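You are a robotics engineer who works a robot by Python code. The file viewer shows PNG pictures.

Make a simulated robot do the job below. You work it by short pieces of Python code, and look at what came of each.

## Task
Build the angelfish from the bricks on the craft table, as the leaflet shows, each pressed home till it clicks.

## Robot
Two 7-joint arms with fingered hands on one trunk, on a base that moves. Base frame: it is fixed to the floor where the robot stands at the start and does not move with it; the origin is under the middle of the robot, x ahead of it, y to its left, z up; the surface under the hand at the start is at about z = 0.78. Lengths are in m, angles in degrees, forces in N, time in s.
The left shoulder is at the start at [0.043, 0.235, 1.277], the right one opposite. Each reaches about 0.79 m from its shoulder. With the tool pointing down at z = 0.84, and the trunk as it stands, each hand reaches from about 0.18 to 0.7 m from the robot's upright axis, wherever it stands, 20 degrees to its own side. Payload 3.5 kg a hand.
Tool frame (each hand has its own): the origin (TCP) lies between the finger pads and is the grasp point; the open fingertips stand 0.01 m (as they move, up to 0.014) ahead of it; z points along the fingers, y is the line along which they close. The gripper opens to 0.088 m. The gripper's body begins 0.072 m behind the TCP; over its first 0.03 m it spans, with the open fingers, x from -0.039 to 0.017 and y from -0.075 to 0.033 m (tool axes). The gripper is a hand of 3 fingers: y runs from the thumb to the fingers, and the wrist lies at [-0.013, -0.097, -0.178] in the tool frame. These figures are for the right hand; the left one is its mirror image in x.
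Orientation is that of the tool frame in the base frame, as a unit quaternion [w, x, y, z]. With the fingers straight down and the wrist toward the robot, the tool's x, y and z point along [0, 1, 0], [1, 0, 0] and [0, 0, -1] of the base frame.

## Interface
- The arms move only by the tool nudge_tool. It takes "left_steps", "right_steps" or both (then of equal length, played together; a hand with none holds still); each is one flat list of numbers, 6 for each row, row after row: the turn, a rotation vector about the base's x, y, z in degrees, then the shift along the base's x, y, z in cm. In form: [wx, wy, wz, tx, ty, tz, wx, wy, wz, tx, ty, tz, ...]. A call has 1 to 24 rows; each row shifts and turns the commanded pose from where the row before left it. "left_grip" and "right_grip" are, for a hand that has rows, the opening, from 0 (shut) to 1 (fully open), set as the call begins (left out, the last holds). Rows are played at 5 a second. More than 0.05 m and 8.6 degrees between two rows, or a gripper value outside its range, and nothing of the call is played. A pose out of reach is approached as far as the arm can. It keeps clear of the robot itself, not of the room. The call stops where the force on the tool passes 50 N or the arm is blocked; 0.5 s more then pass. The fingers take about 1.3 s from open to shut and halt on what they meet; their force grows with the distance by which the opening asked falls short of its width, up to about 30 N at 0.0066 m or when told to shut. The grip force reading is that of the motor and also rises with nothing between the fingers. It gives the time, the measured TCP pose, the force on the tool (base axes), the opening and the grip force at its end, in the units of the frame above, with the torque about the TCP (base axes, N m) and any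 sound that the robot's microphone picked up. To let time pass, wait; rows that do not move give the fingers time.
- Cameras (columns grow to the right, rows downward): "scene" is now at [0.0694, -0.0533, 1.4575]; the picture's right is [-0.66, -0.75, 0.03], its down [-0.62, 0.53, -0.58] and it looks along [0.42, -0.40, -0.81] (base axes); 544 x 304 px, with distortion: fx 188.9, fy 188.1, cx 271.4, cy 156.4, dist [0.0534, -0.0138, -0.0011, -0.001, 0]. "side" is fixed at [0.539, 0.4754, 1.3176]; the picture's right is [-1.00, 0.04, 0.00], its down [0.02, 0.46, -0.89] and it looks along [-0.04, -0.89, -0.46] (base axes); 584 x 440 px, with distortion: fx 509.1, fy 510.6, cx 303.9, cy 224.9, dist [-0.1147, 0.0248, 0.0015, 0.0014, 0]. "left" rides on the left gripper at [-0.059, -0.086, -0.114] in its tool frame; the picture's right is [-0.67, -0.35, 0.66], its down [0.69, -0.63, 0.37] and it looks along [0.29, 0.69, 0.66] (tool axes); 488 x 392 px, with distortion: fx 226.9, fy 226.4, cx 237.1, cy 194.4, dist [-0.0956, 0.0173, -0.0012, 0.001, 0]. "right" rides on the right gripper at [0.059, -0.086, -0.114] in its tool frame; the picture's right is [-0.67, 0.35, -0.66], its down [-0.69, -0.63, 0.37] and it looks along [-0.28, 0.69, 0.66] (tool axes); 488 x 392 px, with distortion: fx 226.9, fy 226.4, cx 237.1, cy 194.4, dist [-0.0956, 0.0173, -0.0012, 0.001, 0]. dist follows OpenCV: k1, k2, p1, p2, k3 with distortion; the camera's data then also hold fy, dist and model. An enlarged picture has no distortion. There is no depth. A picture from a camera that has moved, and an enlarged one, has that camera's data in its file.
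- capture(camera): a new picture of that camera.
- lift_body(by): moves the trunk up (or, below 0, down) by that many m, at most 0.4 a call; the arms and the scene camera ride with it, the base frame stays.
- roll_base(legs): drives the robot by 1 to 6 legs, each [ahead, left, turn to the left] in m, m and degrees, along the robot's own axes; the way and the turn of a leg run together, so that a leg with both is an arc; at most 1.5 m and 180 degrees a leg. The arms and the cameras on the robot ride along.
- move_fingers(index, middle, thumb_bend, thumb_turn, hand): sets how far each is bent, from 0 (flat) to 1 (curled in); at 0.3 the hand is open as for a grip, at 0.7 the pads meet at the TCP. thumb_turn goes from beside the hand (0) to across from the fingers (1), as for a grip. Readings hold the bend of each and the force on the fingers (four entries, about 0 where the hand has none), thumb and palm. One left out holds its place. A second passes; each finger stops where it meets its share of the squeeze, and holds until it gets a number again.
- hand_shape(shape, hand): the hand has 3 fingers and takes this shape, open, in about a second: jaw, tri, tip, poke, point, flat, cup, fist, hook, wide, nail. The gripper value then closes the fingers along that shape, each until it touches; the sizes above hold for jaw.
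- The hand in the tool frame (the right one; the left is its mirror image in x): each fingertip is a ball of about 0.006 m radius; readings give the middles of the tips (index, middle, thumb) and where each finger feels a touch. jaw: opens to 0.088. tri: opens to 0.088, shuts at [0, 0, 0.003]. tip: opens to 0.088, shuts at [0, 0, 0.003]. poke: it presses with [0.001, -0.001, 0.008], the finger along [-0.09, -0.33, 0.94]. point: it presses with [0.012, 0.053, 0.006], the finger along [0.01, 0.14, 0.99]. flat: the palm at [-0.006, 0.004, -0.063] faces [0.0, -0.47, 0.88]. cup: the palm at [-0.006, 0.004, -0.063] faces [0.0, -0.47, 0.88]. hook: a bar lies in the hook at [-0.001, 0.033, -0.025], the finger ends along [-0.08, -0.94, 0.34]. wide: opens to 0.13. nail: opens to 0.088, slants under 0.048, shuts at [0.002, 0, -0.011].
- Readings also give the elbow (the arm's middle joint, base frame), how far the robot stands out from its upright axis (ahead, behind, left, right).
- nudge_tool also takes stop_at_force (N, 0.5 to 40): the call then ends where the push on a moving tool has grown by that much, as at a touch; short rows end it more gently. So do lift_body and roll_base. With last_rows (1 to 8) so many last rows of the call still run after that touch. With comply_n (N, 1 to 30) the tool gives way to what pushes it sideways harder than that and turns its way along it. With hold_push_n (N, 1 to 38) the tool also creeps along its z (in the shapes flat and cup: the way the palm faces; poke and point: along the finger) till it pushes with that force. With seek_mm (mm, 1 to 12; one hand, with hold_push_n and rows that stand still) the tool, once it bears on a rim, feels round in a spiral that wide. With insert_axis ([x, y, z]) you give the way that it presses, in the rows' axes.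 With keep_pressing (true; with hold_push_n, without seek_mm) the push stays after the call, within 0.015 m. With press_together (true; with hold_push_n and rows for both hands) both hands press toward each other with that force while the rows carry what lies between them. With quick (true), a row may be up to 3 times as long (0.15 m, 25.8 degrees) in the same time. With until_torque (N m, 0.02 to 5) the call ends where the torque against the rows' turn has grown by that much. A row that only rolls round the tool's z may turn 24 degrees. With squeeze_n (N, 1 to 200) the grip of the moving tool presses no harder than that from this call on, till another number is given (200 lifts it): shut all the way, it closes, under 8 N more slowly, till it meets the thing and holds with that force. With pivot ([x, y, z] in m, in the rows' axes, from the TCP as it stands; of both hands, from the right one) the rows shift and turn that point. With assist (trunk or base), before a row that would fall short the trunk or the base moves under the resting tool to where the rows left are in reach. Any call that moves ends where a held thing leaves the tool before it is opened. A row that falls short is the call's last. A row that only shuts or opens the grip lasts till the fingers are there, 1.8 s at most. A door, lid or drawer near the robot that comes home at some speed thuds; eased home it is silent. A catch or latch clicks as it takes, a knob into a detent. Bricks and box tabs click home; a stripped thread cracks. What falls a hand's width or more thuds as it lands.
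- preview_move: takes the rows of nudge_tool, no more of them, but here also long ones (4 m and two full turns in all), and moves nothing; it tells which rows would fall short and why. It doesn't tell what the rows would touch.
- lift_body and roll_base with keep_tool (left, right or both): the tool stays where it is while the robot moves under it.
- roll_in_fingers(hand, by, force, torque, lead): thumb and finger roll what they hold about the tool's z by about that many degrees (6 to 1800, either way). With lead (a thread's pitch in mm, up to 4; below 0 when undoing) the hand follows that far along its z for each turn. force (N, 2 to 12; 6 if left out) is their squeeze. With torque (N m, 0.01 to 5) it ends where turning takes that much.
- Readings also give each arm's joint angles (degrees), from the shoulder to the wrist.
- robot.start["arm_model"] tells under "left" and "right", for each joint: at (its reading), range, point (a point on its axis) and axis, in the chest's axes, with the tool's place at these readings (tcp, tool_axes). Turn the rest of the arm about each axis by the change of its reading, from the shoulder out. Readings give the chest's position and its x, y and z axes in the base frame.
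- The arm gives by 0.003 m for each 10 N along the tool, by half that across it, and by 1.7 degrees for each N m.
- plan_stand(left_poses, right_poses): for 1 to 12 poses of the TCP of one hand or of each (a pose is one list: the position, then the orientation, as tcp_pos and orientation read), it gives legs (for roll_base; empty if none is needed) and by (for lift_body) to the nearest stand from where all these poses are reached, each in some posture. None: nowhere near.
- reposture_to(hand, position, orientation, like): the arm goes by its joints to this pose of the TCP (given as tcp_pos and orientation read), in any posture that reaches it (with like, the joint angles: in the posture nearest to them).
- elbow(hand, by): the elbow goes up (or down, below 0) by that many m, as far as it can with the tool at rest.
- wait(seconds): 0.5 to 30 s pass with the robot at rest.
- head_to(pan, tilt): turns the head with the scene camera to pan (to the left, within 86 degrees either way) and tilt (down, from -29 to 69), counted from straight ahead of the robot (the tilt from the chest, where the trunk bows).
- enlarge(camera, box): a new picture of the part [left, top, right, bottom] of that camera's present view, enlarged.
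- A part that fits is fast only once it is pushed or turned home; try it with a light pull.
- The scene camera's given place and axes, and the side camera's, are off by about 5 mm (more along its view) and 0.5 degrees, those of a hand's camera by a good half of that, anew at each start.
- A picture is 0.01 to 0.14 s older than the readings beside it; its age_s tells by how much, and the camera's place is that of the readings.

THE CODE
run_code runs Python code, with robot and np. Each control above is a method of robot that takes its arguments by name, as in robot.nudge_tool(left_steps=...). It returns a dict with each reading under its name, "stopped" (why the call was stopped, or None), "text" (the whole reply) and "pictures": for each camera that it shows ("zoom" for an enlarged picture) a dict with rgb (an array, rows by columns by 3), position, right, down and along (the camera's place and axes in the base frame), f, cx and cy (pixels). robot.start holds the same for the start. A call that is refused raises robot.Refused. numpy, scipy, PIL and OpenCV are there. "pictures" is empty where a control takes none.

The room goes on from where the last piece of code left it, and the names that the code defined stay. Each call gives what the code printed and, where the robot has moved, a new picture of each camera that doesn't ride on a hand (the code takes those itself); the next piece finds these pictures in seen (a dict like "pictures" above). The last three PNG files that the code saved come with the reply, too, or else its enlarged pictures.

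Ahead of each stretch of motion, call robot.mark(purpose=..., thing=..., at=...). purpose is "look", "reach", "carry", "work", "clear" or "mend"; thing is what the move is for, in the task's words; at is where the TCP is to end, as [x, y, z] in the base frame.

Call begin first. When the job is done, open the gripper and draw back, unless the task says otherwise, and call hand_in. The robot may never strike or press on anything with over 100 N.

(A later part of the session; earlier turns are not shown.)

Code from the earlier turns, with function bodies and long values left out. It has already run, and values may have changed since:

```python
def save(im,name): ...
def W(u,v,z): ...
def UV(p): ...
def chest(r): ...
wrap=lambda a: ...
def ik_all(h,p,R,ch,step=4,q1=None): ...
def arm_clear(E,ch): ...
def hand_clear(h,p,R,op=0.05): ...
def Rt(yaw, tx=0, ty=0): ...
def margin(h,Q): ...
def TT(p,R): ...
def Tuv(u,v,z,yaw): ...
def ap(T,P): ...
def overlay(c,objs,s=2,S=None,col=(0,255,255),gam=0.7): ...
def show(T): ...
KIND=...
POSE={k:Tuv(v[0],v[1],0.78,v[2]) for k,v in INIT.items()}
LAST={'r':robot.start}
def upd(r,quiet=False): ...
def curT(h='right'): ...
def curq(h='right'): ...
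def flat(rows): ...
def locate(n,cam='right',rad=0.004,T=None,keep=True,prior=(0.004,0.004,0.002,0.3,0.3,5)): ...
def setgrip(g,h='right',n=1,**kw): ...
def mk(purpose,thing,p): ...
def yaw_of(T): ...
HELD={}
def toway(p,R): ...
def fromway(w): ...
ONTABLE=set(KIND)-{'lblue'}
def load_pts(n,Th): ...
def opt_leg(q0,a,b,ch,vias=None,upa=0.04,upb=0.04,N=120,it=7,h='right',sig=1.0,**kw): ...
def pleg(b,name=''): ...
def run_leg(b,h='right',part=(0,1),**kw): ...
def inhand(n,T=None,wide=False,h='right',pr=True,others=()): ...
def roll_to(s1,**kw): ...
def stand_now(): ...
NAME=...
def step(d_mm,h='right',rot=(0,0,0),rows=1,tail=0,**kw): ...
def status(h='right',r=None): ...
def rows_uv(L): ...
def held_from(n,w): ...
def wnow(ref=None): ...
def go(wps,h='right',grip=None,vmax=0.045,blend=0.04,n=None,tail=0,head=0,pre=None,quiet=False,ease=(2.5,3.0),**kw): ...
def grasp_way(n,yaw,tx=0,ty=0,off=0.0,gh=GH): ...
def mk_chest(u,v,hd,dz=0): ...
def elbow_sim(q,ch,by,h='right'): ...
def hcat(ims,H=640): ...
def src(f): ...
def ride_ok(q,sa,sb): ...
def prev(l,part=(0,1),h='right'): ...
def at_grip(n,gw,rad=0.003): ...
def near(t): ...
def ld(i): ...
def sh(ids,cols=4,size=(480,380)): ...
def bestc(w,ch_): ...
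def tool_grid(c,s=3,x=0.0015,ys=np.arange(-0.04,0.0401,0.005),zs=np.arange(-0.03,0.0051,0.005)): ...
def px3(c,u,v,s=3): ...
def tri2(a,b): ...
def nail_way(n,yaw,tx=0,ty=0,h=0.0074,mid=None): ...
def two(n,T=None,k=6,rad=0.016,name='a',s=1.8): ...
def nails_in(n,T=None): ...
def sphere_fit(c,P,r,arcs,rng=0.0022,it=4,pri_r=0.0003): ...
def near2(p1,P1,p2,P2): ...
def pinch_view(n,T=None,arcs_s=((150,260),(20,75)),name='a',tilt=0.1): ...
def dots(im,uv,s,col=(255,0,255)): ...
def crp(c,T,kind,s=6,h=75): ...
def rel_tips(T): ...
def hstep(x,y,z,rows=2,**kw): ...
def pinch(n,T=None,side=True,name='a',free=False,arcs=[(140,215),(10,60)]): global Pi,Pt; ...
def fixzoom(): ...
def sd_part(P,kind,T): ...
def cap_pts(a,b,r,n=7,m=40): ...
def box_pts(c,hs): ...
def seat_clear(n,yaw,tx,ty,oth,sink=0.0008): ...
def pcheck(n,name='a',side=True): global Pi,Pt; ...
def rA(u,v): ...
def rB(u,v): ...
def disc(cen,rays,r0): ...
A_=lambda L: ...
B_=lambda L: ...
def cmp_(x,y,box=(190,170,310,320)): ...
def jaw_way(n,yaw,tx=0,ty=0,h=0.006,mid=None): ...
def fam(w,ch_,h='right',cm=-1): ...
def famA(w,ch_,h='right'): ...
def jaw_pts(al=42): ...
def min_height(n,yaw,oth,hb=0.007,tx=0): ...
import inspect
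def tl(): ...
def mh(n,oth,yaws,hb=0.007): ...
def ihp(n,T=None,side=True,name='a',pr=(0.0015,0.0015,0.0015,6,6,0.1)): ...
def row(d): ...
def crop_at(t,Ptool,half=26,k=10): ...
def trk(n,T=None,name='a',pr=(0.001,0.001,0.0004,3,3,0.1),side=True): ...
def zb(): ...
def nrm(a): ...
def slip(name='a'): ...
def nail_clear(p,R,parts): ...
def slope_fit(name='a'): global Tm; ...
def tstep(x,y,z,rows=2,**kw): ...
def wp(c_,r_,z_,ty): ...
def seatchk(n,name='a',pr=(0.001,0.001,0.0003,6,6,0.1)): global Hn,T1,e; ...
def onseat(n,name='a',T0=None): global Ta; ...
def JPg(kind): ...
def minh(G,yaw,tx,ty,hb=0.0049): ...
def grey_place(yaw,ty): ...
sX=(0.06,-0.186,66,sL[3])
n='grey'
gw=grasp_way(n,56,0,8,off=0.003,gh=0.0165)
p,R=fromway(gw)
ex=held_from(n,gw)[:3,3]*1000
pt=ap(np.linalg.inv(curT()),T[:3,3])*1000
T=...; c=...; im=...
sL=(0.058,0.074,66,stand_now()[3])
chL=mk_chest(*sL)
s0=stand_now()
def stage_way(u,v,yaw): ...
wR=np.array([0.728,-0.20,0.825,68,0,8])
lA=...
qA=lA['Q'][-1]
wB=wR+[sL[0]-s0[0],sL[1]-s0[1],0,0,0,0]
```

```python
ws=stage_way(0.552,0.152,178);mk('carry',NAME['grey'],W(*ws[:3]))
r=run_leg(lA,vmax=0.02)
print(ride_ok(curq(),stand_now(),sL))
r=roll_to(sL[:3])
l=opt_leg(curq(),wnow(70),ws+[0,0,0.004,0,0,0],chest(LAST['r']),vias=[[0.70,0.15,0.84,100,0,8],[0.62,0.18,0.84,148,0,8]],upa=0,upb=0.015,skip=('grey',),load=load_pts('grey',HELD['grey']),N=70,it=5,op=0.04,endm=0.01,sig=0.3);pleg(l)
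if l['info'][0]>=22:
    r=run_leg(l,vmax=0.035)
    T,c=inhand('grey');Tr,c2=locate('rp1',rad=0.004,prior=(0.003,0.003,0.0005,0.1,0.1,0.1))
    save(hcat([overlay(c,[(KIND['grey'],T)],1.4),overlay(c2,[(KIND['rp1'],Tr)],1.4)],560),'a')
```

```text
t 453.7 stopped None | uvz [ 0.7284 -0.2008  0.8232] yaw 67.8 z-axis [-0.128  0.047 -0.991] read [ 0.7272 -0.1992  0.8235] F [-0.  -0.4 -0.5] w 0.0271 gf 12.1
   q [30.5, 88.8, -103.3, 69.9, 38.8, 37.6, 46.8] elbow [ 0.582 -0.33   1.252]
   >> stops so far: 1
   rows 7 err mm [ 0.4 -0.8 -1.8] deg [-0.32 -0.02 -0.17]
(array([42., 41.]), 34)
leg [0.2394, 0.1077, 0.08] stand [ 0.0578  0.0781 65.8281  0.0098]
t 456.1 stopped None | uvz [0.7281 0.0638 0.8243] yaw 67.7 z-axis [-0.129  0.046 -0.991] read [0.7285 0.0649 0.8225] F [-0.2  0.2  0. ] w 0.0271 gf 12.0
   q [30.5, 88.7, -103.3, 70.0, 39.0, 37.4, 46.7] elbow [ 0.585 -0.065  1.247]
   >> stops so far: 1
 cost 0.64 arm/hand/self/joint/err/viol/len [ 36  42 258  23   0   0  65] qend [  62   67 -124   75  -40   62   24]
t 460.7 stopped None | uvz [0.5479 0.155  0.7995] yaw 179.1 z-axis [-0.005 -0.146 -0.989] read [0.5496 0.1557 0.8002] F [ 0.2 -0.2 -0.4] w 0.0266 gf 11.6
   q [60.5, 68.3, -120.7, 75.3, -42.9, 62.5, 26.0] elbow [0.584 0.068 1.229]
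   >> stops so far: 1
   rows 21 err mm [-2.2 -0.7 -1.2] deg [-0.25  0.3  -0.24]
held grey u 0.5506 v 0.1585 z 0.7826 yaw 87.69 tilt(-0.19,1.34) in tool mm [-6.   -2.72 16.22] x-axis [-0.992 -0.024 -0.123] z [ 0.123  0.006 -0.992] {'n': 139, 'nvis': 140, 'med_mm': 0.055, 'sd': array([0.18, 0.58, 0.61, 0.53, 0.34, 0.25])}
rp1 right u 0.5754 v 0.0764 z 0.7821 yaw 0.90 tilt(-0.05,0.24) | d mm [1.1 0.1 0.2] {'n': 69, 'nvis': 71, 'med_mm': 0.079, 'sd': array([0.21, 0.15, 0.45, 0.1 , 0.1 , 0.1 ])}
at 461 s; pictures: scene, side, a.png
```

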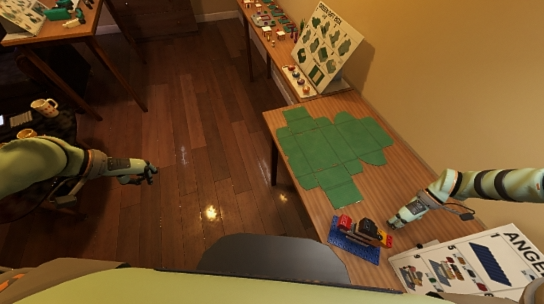

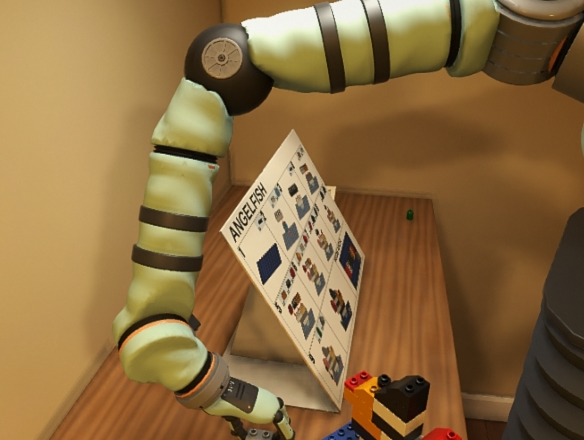

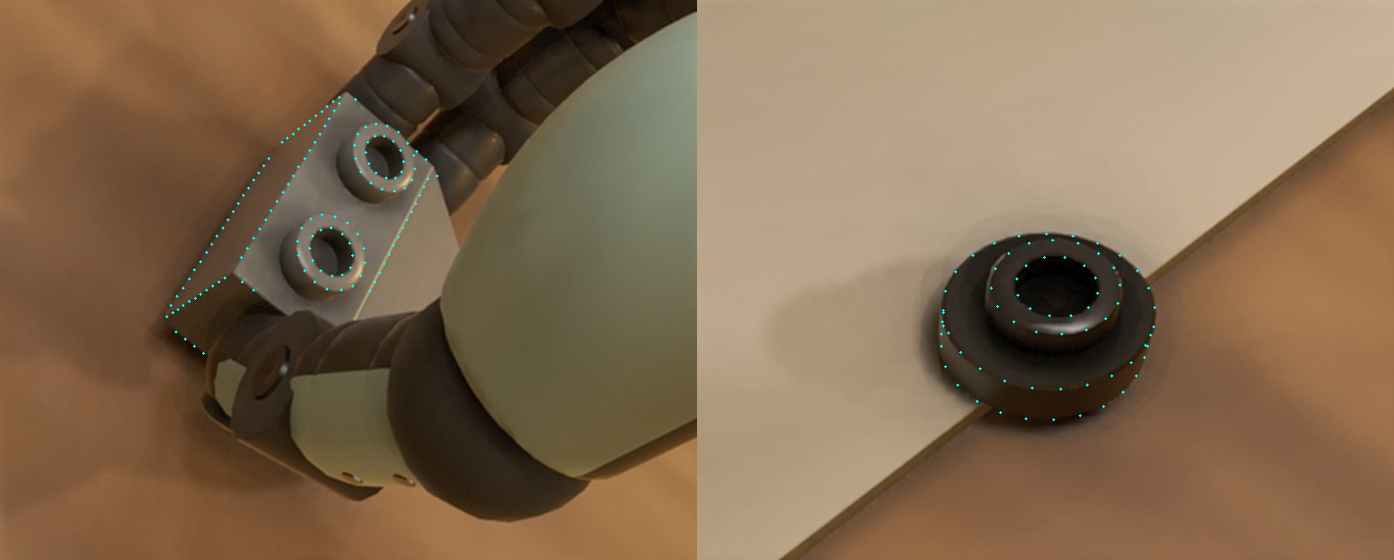

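```python
POSE['rp1']=TT(Tr[:3,3],np.eye(3))
r=step([0,0,-3.6],rows=2)
r=upd(robot.nudge_tool(right_steps=[0]*6,right_grip=0.5));status('right',r)
T,c=locate('grey',T=Tuv(*UV(T[:3,3])[:2],0.7797,yaw_of(T)),rad=0.003,prior=(0.003,0.003,0.0005,0.1,0.1,3));POSE['grey']=T;ONTABLE.add('grey')
ch=chest(LAST['r'])
for yaw,ty in ((265,0),(255,0),(280,0),(290,0),(265,-6),(265,6)):
    gw=nail_way('rp1',yaw,0,ty,0.0082+0.0)
    l=opt_leg(curq(),wnow(179),gw,ch,vias=[[0.555,0.16,0.85,200,0,5],[0.57,0.125,0.83,yaw-10,0,0]],upa=0.025,upb=0.012,skip=('grey','rp1'),N=60,it=4,op=0.03,endm=0.01,sig=0.3);pleg(l,str((yaw,ty)));print('    best',bestc(gw,ch))
```

```text
t 462.0 stopped None | uvz [0.549  0.1552 0.7966] yaw 179.0 z-axis [-0.004 -0.146 -0.989] read [0.5493 0.1561 0.7965] F [-0.5 -0.7  0.7] w 0.0266 gf 12.1
   q [60.0, 67.8, -120.5, 74.5, -42.7, 62.6, 25.7] elbow [0.581 0.07  1.225]
   >> stops so far: 1
t 463.7 stopped None | uvz [0.5492 0.1547 0.7972] yaw 179.0 z-axis [-0.002 -0.144 -0.99 ] read [0.5478 0.1539 0.7968] F [ 0.2 -0.5 -0.4] w 0.0433 gf 0.0
   q [60.0, 67.8, -120.5, 74.6, -42.7, 62.4, 25.7] elbow [0.581 0.07  1.225]
   >> stops so far: 1
grey right u 0.5515 v 0.1584 z 0.7800 yaw 87.16 tilt(0.03,0.02) | d mm [ 1.  -0.1  0.3] {'n': 160, 'nvis': 161, 'med_mm': 0.07, 'sd': array([0.1 , 0.26, 0.34, 0.1 , 0.1 , 0.23])}
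(265, 0) cost 1.32 arm/hand/self/joint/err/viol/len [ 32  19 257  10   0   0  54] qend [  69   64 -137   91  -94   59   -5]
    best (33, [67, 65, -133, 91, 117, -61, -152])
(255, 0) cost 0.93 arm/hand/self/joint/err/viol/len [ 31  25 256  11   0   0  47] qend [  68   65 -136   88  -85   59   -6]
    best (30, [67, 66, -134, 88, 126, -60, -153])
(280, 0) cost 2.09 arm/hand/self/joint/err/viol/len [ 32  10 241   6   1   0  64] qend [  71   62 -141   96 -106   57   -2]
    best (36, [67, 65, -133, 96, 102, -63, -150])
(290, 0) cost 2.64 arm/hand/self/joint/err/viol/len [ 31   3 225   4   1   0  68] qend [  72   61 -143   99 -116   57   -1]
    best (31, [61, 69, -125, 100, 92, -71, -149])
(265, -6) cost 1.05 arm/hand/self/joint/err/viol/len [ 30  24 256  11   0   0  52] qend [  68   65 -136   88  -86   60  -17]
    best (29, [67, 66, -134, 88, -88, 61, -17])
(265, 6) cost 1.66 arm/hand/self/joint/err/viol/len [ 32  16 248   8   0   0  56] qend [  70   62 -139   94 -100   58    7]
    best (40, [67, 64, -133, 94, 109, -62, -140])
at 464 s; pictures: scene, side, 1650_zoom.png
```

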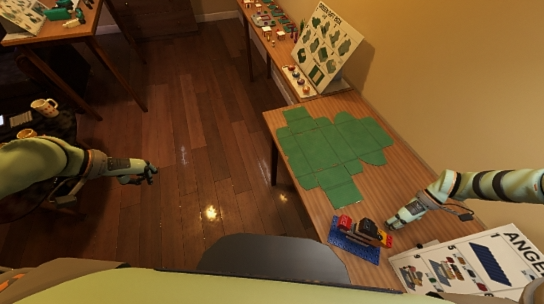

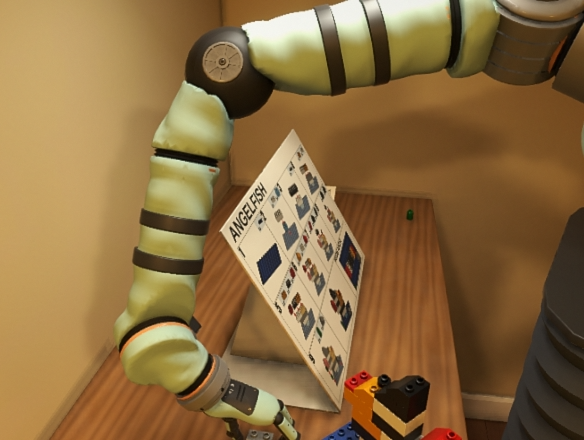

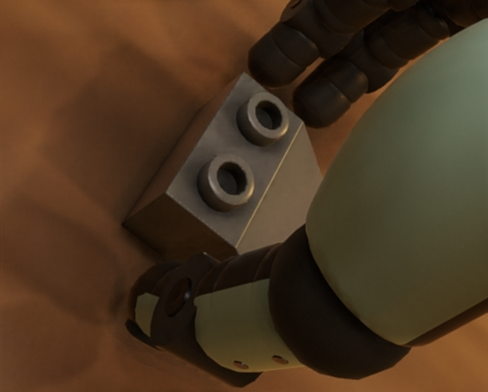

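```python
for yaw in (255,265):
    gw=nail_way('rp1',yaw,0,0,0.0082)
    Q,E=ik_all('right',*fromway(gw),ch,step=3);c_,s_=arm_clear(E,ch);m=margin('right',Q);ok=(Q[:,4]<0)&(Q[:,5]>0)&(Q[:,2]<-90)&(Q[:,0]>30)
    print(yaw,E.shape)
    for i in np.where(ok)[0][np.argsort(Q[ok,2])]: print('   ',Q[i].round().astype(int),round(c_[i]*1000),round(m[i]),np.round(UV(E[i].reshape(-1,3)[1]),3) if E.ndim>2 else '')
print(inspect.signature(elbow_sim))
```

```text
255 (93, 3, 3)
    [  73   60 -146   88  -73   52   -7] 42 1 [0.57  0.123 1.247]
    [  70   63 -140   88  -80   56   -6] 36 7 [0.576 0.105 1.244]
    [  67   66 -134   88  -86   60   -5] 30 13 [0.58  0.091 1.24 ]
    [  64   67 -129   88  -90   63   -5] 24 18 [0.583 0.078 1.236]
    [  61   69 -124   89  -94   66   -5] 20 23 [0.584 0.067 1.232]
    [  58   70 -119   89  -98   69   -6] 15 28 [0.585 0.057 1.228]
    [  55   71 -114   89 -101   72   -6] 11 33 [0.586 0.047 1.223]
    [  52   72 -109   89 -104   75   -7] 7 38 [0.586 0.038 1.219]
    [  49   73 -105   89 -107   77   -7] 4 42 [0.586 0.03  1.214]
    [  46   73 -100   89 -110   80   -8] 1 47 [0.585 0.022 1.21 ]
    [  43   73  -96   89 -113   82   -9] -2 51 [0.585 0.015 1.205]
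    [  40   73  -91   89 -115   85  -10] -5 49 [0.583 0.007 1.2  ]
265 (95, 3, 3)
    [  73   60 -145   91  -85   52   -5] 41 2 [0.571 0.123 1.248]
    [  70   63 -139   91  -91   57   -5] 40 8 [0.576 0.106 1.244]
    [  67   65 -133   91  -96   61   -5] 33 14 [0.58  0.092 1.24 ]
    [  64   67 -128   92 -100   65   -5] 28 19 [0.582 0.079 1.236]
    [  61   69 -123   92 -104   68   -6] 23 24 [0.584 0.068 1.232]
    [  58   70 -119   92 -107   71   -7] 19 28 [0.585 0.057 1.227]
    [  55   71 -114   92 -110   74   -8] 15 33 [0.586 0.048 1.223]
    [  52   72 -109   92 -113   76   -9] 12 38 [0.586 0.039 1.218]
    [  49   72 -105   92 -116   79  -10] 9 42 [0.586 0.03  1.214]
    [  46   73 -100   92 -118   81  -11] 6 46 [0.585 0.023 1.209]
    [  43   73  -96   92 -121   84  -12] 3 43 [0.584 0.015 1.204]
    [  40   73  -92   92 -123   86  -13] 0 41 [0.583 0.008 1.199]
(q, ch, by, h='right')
at 464 s; pictures: none, as the robot has not moved
```

```python
n='rp1'
R=Rt(262,0,0);pg=POSE[n][:3,3]-R@np.array([0.0012,-0.0022,0.0032]);mk('reach',NAME[n],pg)
w1=np.array([0.562,0.135,0.838,252,0,0])
l=opt_leg(curq(),wnow(179),w1,ch,vias=[[0.553,0.152,0.842,205,0,5]],upa=0.022,upb=0,skip=('rp1',),N=40,it=3,op=0.05,endm=0.01,sig=0.15);pleg(l)
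p1,R1=fromway(w1);print('open hand',(hand_clear('right',p1,R1,0.088).min()*1000).round(1))
r=run_leg(l,vmax=0.03)
r=upd(robot.hand_shape(shape='nail',hand='right'))
r=upd(robot.nudge_tool(right_steps=[0]*6,right_grip=0.08,squeeze_n=10)) if False else None
T,c=locate(n,rad=0.004,prior=(0.003,0.003,0.0004,0.1,0.1,0.1));POSE[n]=TT(T[:3,3],np.eye(3));save(overlay(c,[(KIND[n],T)],1.2),'a')
pg=POSE[n][:3,3]-R@np.array([0.0012,-0.0022,0.0032]);b=toway(pg+[0,0,0.008],R);b[3]=262
l=opt_leg(curq(),wnow(252),b,chest(LAST['r']),vias=[[0.571,0.095,0.818,259,0,0]],upa=0,upb=0.006,skip=('rp1',),N=8,it=1,op=0.05,endm=0.01,sig=0.001);pleg(l)
```

```text
cost 0.86 arm/hand/self/joint/err/viol/len [ 32  24 256  12   0   0  49] qend [  78   65 -135   92  -82   68   -5]
open hand 11.1
t 467.9 stopped None | uvz [0.5608 0.1349 0.8374] yaw -107.7 z-axis [-0.005 -0.004 -1.   ] read [0.5613 0.1332 0.8373] F [ 0.4 -1.3  0.1] w 0.0437 gf 0.1
   q [73.7, 70.3, -125.6, 94.2, -91.1, 75.1, -4.3] elbow [0.587 0.086 1.264]
   >> stops so far: 1
   rows 19 err mm [-1.2 -0.1 -0.6] deg [-0.21  0.3   0.32]
rp1 right u 0.5754 v 0.0778 z 0.7822 yaw 9.40 tilt(-0.00,0.00) | d mm [0.  1.5 0. ] {'n': 68, 'nvis': 70, 'med_mm': 0.085, 'sd': array([0.22, 0.28, 0.38, 0.1 , 0.1 , 0.1 ])}
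 cost 1.87 arm/hand/self/joint/err/viol/len [ 27  18 271  18   0  16   8] qend [  67   70 -129   94  -99   65   -5]
at 469 s; pictures: scene, side, a.png
```

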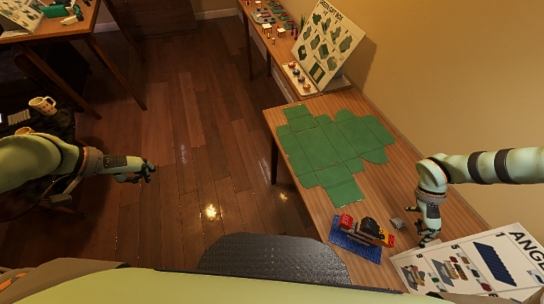

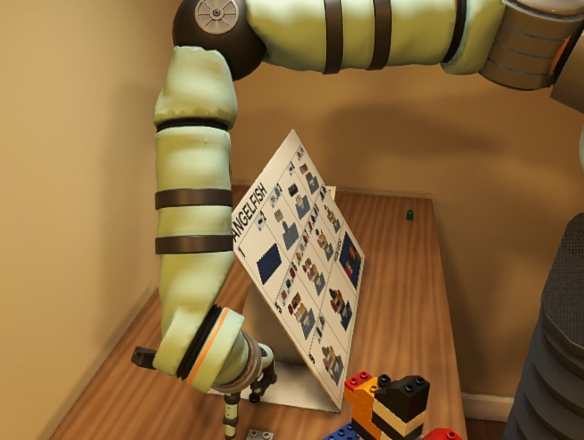

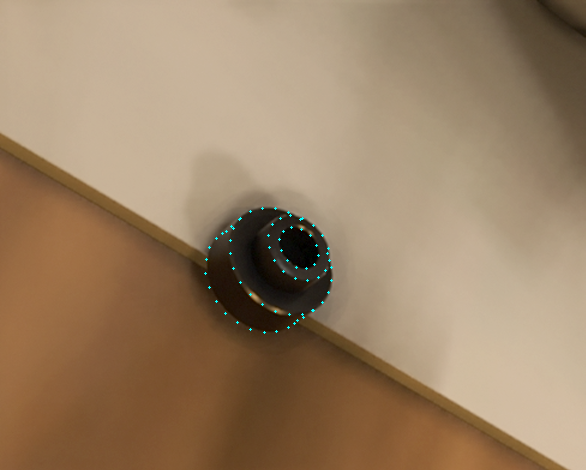

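```python
r=run_leg(l,vmax=0.014,grip=0.08,squeeze_n=10);tl()
T1,Hn=trk(n,POSE[n],name='a',pr=(0.002,0.002,0.0002,0.2,0.2,0.1),side=True);POSE[n]=T1
```

```text
t 471.3 stopped None | uvz [0.574  0.0755 0.7924] yaw -98.0 z-axis [-0.002  0.002 -1.   ] read [0.5753 0.0751 0.7927] F [ 0.2 -0.7  0.1] w 0.0082 gf 0.0
   q [65.0, 71.2, -126.3, 94.4, -100.8, 67.1, -5.3] elbow [0.591 0.065 1.232]
   >> stops so far: 1
   rows 9 err mm [-0.  -0.4 -1. ] deg [ 0.1   0.11 -0.03]
t 471.3 tips [[2.7, 8.6, -11.0], [-8.0, -2.8, -40.3], [2.0, -12.6, -11.9]] ff [0.0, 0.0, 0.0] w 0.0082 gf 0.0 bend [0.74, 0.93, 0.5, 1.0] Fz 0.1
     touch [[0.0054, 0.0148, 0.0029], [-0.0089, 0.0156, 0.0035], [0.0002, -0.0167, 0.0021]] | None
held [ 0.31 -2.51 10.2 ] axis [-0.002 -0.001 -1.   ] 21 25 0.059 z 0.7822
at 471 s; pictures: scene, side, a.png
```

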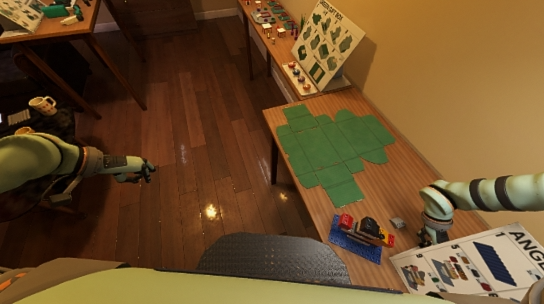

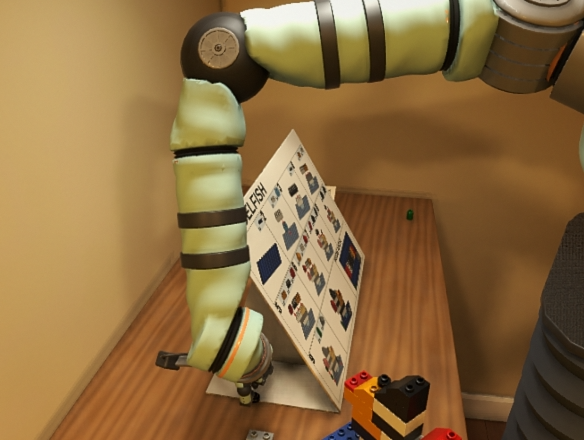

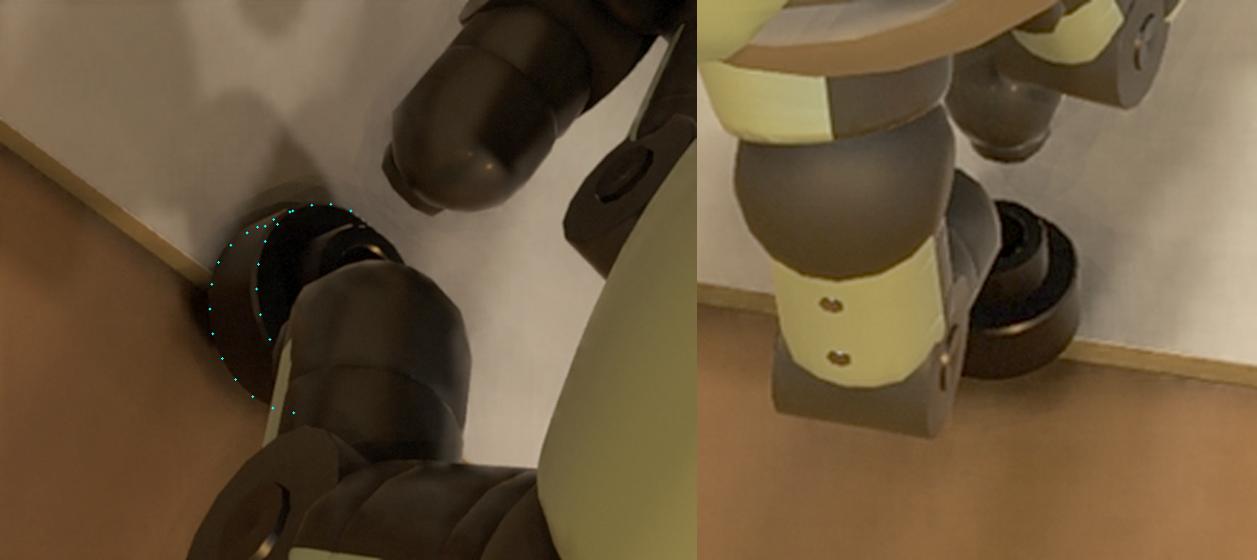

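```python
r=hstep(-0.8,0,-6.6,rows=2);tl()
T1,Hn=trk(n,POSE[n],name='a',pr=(0.002,0.002,0.0002,0.2,0.2,0.1),side=True);POSE[n]=T1
```

```text
t 472.0 stopped None | uvz [0.5738 0.0748 0.7876] yaw -98.0 z-axis [-0.004  0.002 -1.   ] read [0.5757 0.0741 0.7845] F [0.1 0.3 0. ] w 0.0075 gf 0.1
   q [64.1, 70.5, -126.0, 93.4, -100.5, 66.6, -5.3] elbow [0.589 0.065 1.234]
   >> stops so far: 1
t 472.0 tips [[3.3, 10.5, -10.5], [-8.1, -2.9, -39.4], [2.4, -11.1, -10.2]] ff [0.1, 0.0, 0.0] w 0.0075 gf 0.1 bend [0.74, 0.93, 0.5, 1.0] Fz 0.0
     touch [[0.0054, 0.0148, 0.0029], [-0.0089, 0.0156, 0.0035], [0.0002, -0.0167, 0.0021]] | None
held [ 0.08 -1.93  5.45] axis [-0.005 -0.001 -1.   ] 18 18 0.055 z 0.7822
at 472 s; pictures: scene, side, a.png
```

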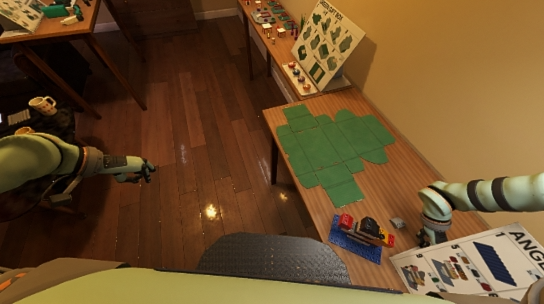

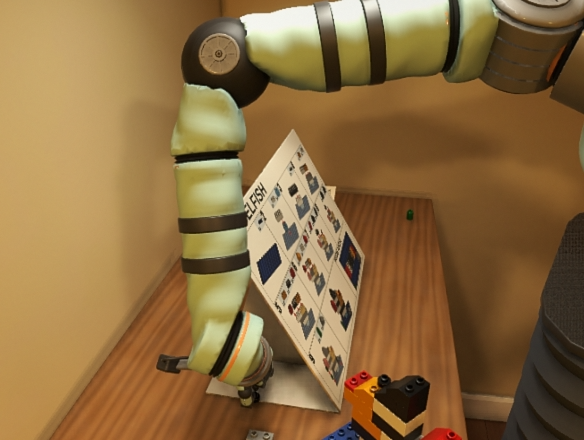

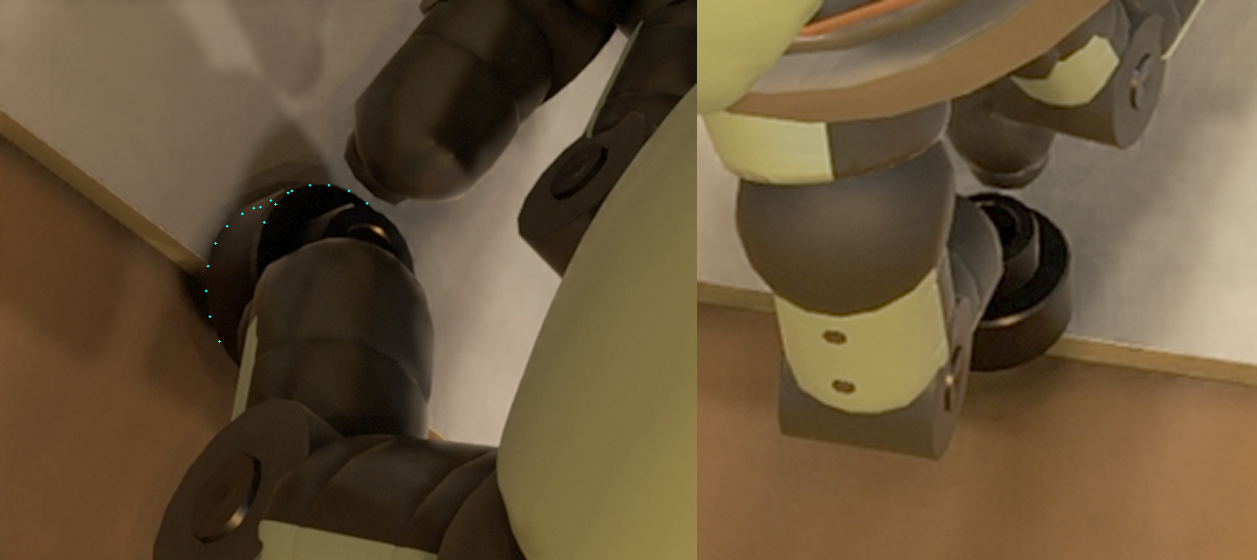

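```python
r=hstep(-0.8,0,-1.8,rows=1);tl()
T1,Hn=trk(n,POSE[n],name='a',pr=(0.002,0.002,0.0002,0.2,0.2,0.1),side=True);POSE[n]=T1
```

```text
t 472.5 stopped None | uvz [0.5724 0.0758 0.7854] yaw -98.1 z-axis [-0.002  0.002 -1.   ] read [0.5733 0.0745 0.7844] F [1.  0.4 1.8] w 0.0081 gf 0.2
   q [63.8, 70.1, -125.9, 93.2, -100.6, 66.4, -5.1] elbow [0.587 0.067 1.232]
   >> stops so far: 1
t 472.5 tips [[3.3, 10.5, -10.5], [-8.1, -2.9, -39.4], [2.4, -11.1, -10.2]] ff [0.6, 0.1, 1.0] w 0.0081 gf 0.2 bend [0.74, 0.93, 0.5, 1.0] Fz 1.8
     touch [[0.0053, 0.006, -0.0045], None, [-0.0012, -0.0057, -0.0052]] | None
held [ 1.1  -0.48  3.27] axis [-0.003 -0.002 -1.   ] 19 24 0.066 z 0.7822
at 472 s; pictures: scene, side, a.png
```

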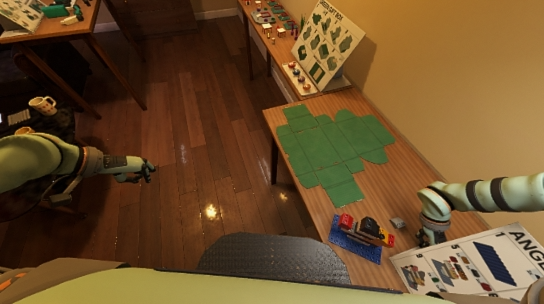

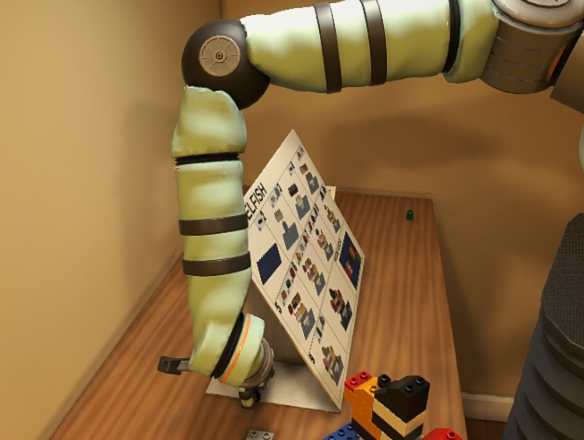

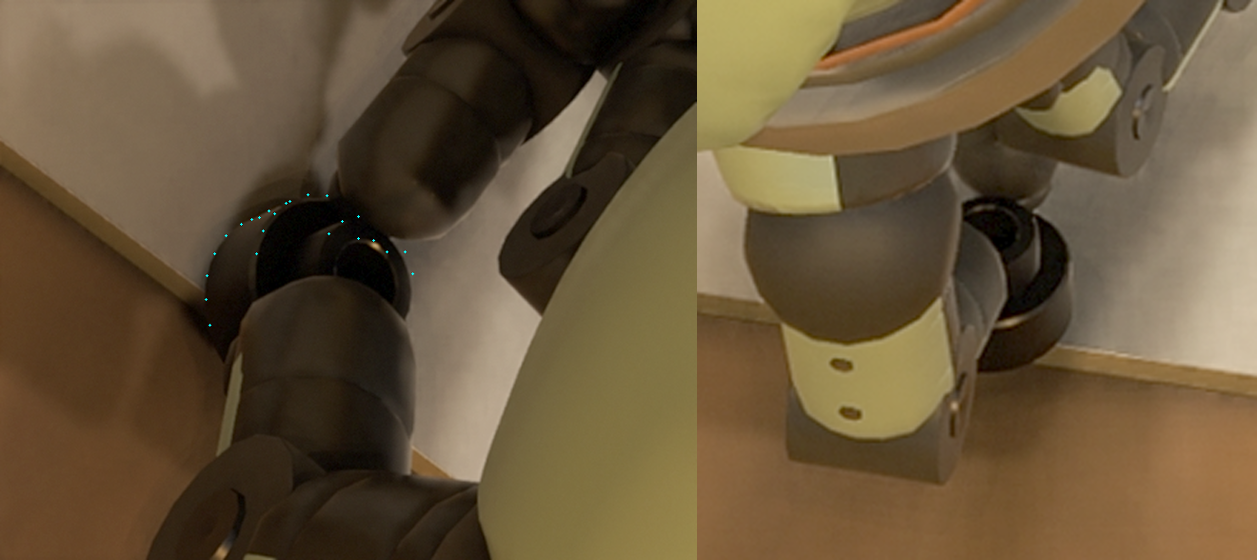

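```python
r=upd(robot.nudge_tool(right_steps=[0]*6,right_grip=0,squeeze_n=1));tl()
T1,Hn=trk(n,POSE[n],name='a',pr=(0.002,0.002,0.0003,3,3,0.1),side=True);HELD[n]=Hn;Hs=Hn.copy()
mk('mend',NAME[n],ap(POSE['grey'],[-0.008,0,0.027]))
r=step([0,0,6],rows=2);tl();ONTABLE.discard(n)
T1,Hn=trk(n,name='b',pr=(0.001,0.001,0.0004,6,6,0.1),side=True)
Tg,cg=locate('grey',rad=0.003,prior=(0.003,0.003,0.0005,0.1,0.1,3))
```

```text
t 473.2 tips [[2.5, 8.8, -10.1], [-7.5, -3.5, -39.4], [1.8, -10.0, -11.6]] ff [2.9, 0.0, 1.4] w 0.0071 gf 1.0 bend [0.74, 0.93, 0.5, 1.0] Fz 2.9
     touch [[0.0033, 0.0054, -0.0065], None, [0.0008, -0.0052, -0.0099]] | None
held [ 1.06 -1.45  2.97] axis [-0.014  0.002 -1.   ] 19 19 0.088 z 0.7822
t 474.3 stopped stopped in row 2 (right hand): the held thing left the tool; the commanded pose is now the measured one | uvz [0.5722 0.0758 0.7896] yaw -98.0 z-axis [-0.002  0.003 -1.   ] read [0.5741 0.0764 0.7884] F [-0.7 -0.2  1. ] w 0.0002 gf 1.2
   q [64.5, 70.7, -126.0, 94.1, -100.8, 67.0, -5.0] elbow [0.59  0.066 1.238]
   >> stops so far: 1 | stopped in row 2 (right hand): the held thing left the tool; the commanded pose is now the measured one
t 474.3 tips [[3.3, 5.2, -10.2], [-7.5, -3.5, -39.4], [2.0, -4.9, -12.4]] ff [0.0, 0.0, 0.0] w 0.0002 gf 1.2 bend [0.75, 0.93, 0.55, 1.0] Fz 1.0
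     touch [[0.0033, 0.0054, -0.0065], None, [0.0008, -0.0052, -0.0099]] | stopped in row 2 (right hand): the held thing left the tool; the commanded pose is now the measured one
held [ 0.06 -0.03  2.99] axis [-0.015  0.002 -1.   ] 10 15 0.055 z 0.7866
grey right u 0.5502 v 0.1598 z 0.7799 yaw 87.28 tilt(0.03,0.02) | d mm [-1.3  1.4 -0.1] {'n': 115, 'nvis': 117, 'med_mm': 0.093, 'sd': array([0.08, 0.34, 0.39, 0.1 , 0.1 , 0.37])}
at 474 s; pictures: scene, side, a.png, b.png
```

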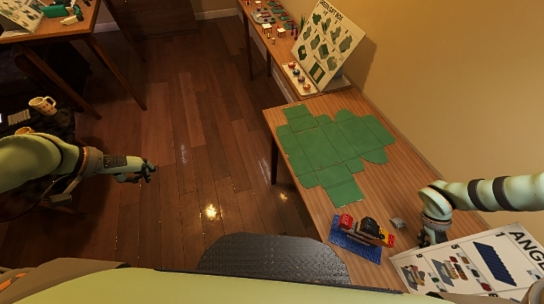

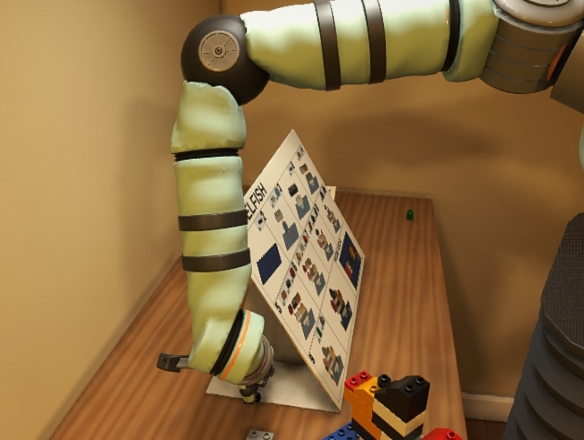

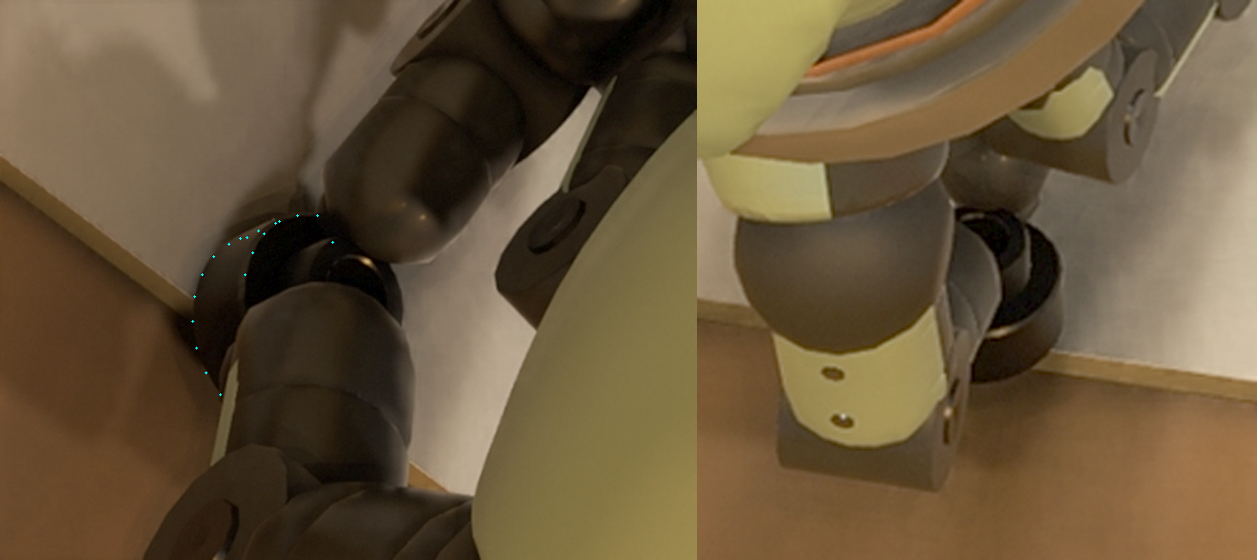

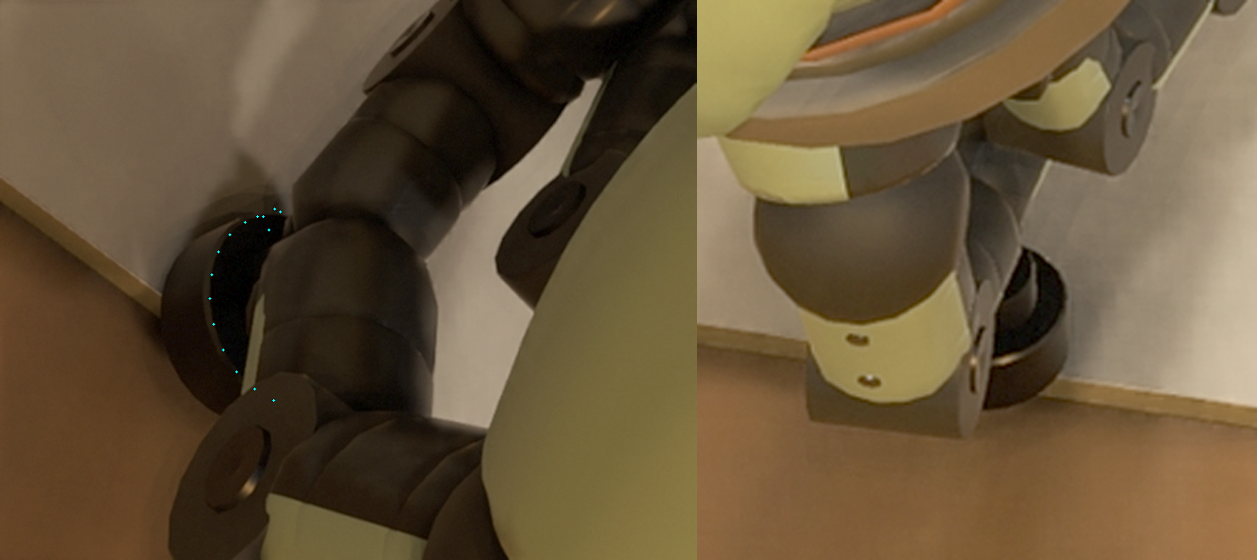

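```python
ONTABLE.add(n)
r=upd(robot.nudge_tool(right_steps=[0]*6,right_grip=0.09,squeeze_n=10));tl()
T1,Hn=trk(n,POSE[n],name='a',pr=(0.002,0.002,0.0002,3,3,0.1),side=True);POSE[n]=T1;print(show(T1))
```

```text
t 475.3 tips [[1.3, 10.6, -10.5], [-7.5, -3.5, -39.4], [1.7, -10.8, -12.2]] ff [0.1, 0.0, 0.1] w 0.0073 gf 0.1 bend [0.73, 0.93, 0.5, 1.0] Fz -0.4
     touch [[0.0033, 0.0054, -0.0065], None, [0.0008, -0.0052, -0.0099]] | None
held [ 0.95 -1.4   7.1 ] axis [-0.004  0.013 -1.   ] 23 26 0.067 z 0.7822
u 0.5733 v 0.0772 z 0.7822 yaw 11.40 tilt(-0.21,-0.89)
at 475 s; pictures: scene, side, a.png
```

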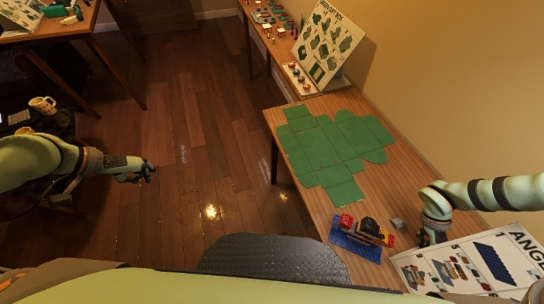

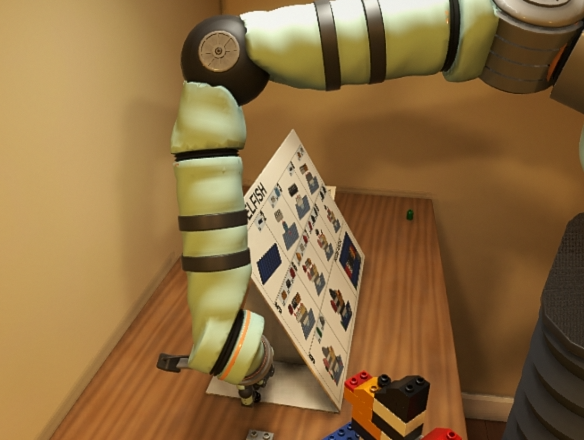

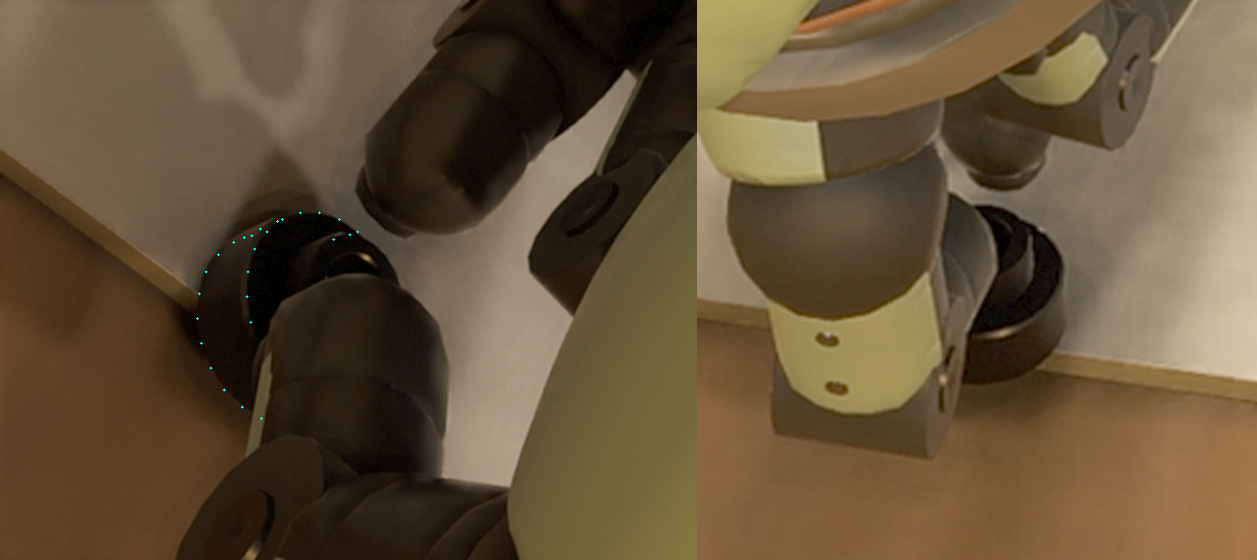

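```python
r=hstep(0,0.3,-2.5,rows=1);tl()
T1,Hn=trk(n,POSE[n],name=None,pr=(0.002,0.002,0.0002,1,1,0.1),side=False);POSE[n]=T1
if 3.7<Hn[2,3]*1000<5.3:
    r=upd(robot.nudge_tool(right_steps=[0]*6*2,right_grip=0,squeeze_n=2));tl()
    T1,Hn=trk(n,POSE[n],name='a',pr=(0.002,0.002,0.0003,3,3,0.1),side=True);HELD[n]=Hn;Hs=Hn.copy()
```

```text
t 475.8 stopped None | uvz [0.5737 0.0753 0.7875] yaw -98.0 z-axis [-0.003  0.001 -1.   ] read [0.5735 0.0752 0.7865] F [0.4 1.3 0.3] w 0.008 gf 0.1
   q [64.2, 70.4, -125.9, 93.6, -100.7, 66.7, -5.1] elbow [0.59  0.069 1.234]
   >> stops so far: 1
t 475.8 tips [[2.4, 10.1, -10.0], [-7.5, -3.5, -39.4], [1.7, -10.8, -12.2]] ff [0.0, 0.0, 0.0] w 0.008 gf 0.1 bend [0.73, 0.93, 0.5, 1.0] Fz 0.3
     touch [[0.0033, 0.0054, -0.0065], None, [0.0008, -0.0052, -0.0099]] | None
held [ 0.68 -1.25  5.31] axis [-0.006  0.017 -1.   ] 21 24 0.061 z 0.7821
at 476 s; pictures: scene, side, 1696_zoom.png
```

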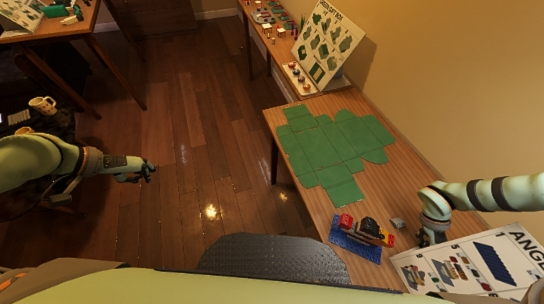

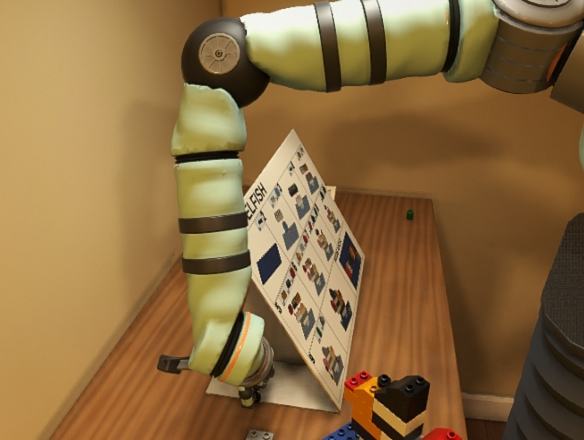

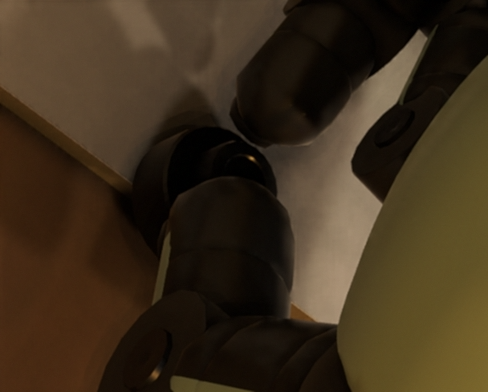

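```python
r=upd(robot.nudge_tool(right_steps=flat(np.reshape(rows_uv([(0,0,-0.8),(0,0,0),(0,0,0)]),(-1,6))),right_grip=0,squeeze_n=2));status('right',r);tl()
T1,Hn=trk(n,POSE[n],name='a',pr=(0.002,0.002,0.0003,3,3,0.1),side=True);HELD[n]=Hn;Hs=Hn.copy()
```

```text
t 477.0 stopped None | uvz [0.5735 0.0752 0.7876] yaw -98.0 z-axis [-0.003  0.001 -1.   ] read [0.5733 0.0751 0.7866] F [-1.  -0.3  0.1] w 0.0039 gf 2.3
   q [64.2, 70.4, -125.9, 93.7, -100.7, 66.7, -5.0] elbow [0.59  0.069 1.234]
   >> stops so far: 1
t 477.0 tips [[3.4, 7.6, -10.2], [-7.2, -2.4, -41.4], [1.8, -10.4, -11.8]] ff [2.3, 0.0, 1.8] w 0.0039 gf 2.3 bend [0.74, 0.95, 0.5, 1.0] Fz 0.1
     touch [[0.0026, 0.0037, -0.0059], None, [0.001, -0.0055, -0.0048]] | None
held [ 1.51 -1.98  5.44] axis [-0.011  0.017 -1.   ] 21 25 0.058 z 0.7821
at 477 s; pictures: scene, side, a.png
```

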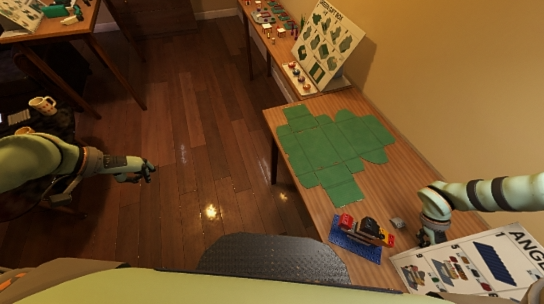

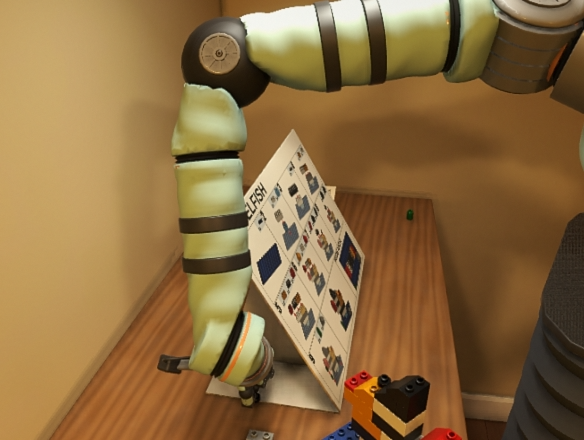

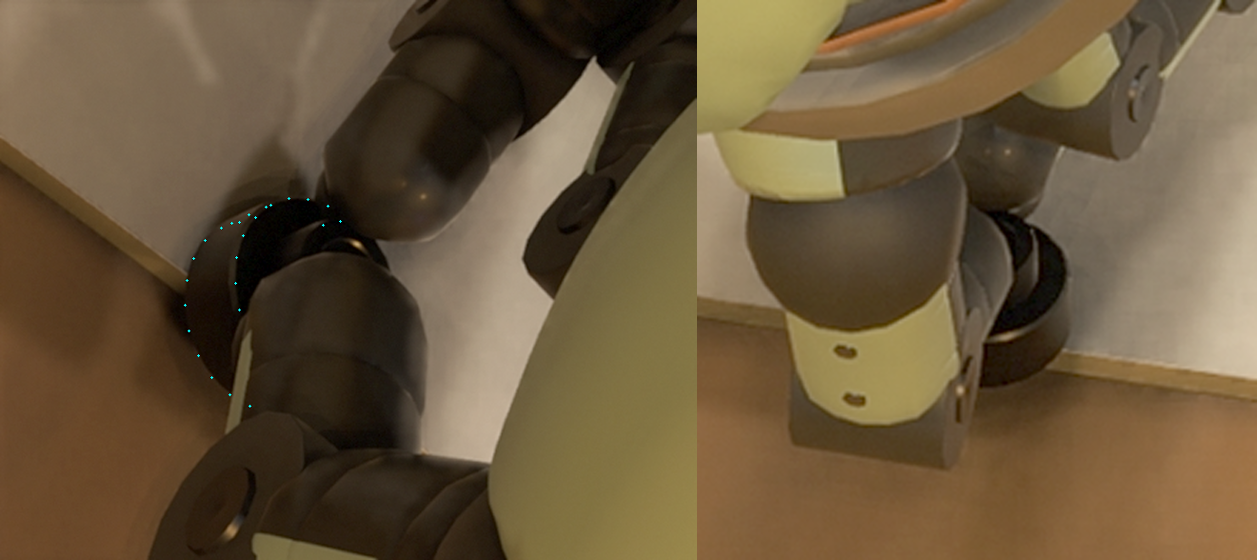

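```python
r=upd(robot.nudge_tool(right_steps=[0]*6*2,hold_push_n=2,insert_axis=[0,0,-1]));tl()
T1,Hn=trk(n,T1,name=None,pr=(0.002,0.002,0.0002,3,3,0.1),side=False);HELD[n]=Hn
r=upd(robot.nudge_tool(right_steps=flat(np.reshape(rows_uv([(0,0,1.5),(0,0,2),(0,1,3.5)]),(-1,6)))));status('right',r);tl()
T1,Hn=trk(n,name='a',pr=(0.001,0.001,0.0004,6,6,0.1),side=True)
```

```text
t 477.7 tips [[3.4, 7.6, -10.2], [-6.6, -2.9, -42.9], [1.8, -10.4, -11.8]] ff [3.7, 0.0, 2.1] w 0.0044 gf 1.6 bend [0.74, 0.95, 0.5, 1.0] Fz 3.0
     touch [[0.0017, 0.0037, -0.0058], None, [0.0009, -0.0046, -0.0056]] | None
held [ 1.57 -1.83  5.17] axis [-0.014  0.012 -1.   ] 21 23 0.045 z 0.7821
t 478.5 stopped None | uvz [0.5723 0.0773 0.7924] yaw -97.9 z-axis [-0.     0.003 -1.   ] read [0.5732 0.077  0.7917] F [ 0.  -0.2 -0.3] w 0.0041 gf 1.3
   q [65.1, 71.0, -126.0, 94.5, -100.9, 67.4, -5.1] elbow [0.59  0.065 1.239]
   >> stops so far: 1
t 478.5 tips [[3.4, 7.6, -10.2], [-6.6, -2.9, -42.9], [1.8, -10.4, -11.8]] ff [1.6, 0.1, 1.6] w 0.0041 gf 1.3 bend [0.74, 0.95, 0.5, 1.0] Fz -0.3
     touch [[0.0021, 0.0033, -0.0053], None, [0.0015, -0.0055, -0.0052]] | None
held [ 1.78 -2.06  5.18] axis [-0.016  0.021 -1.   ] 22 24 0.05 z 0.7872
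at 479 s; pictures: scene, side, a.png
```

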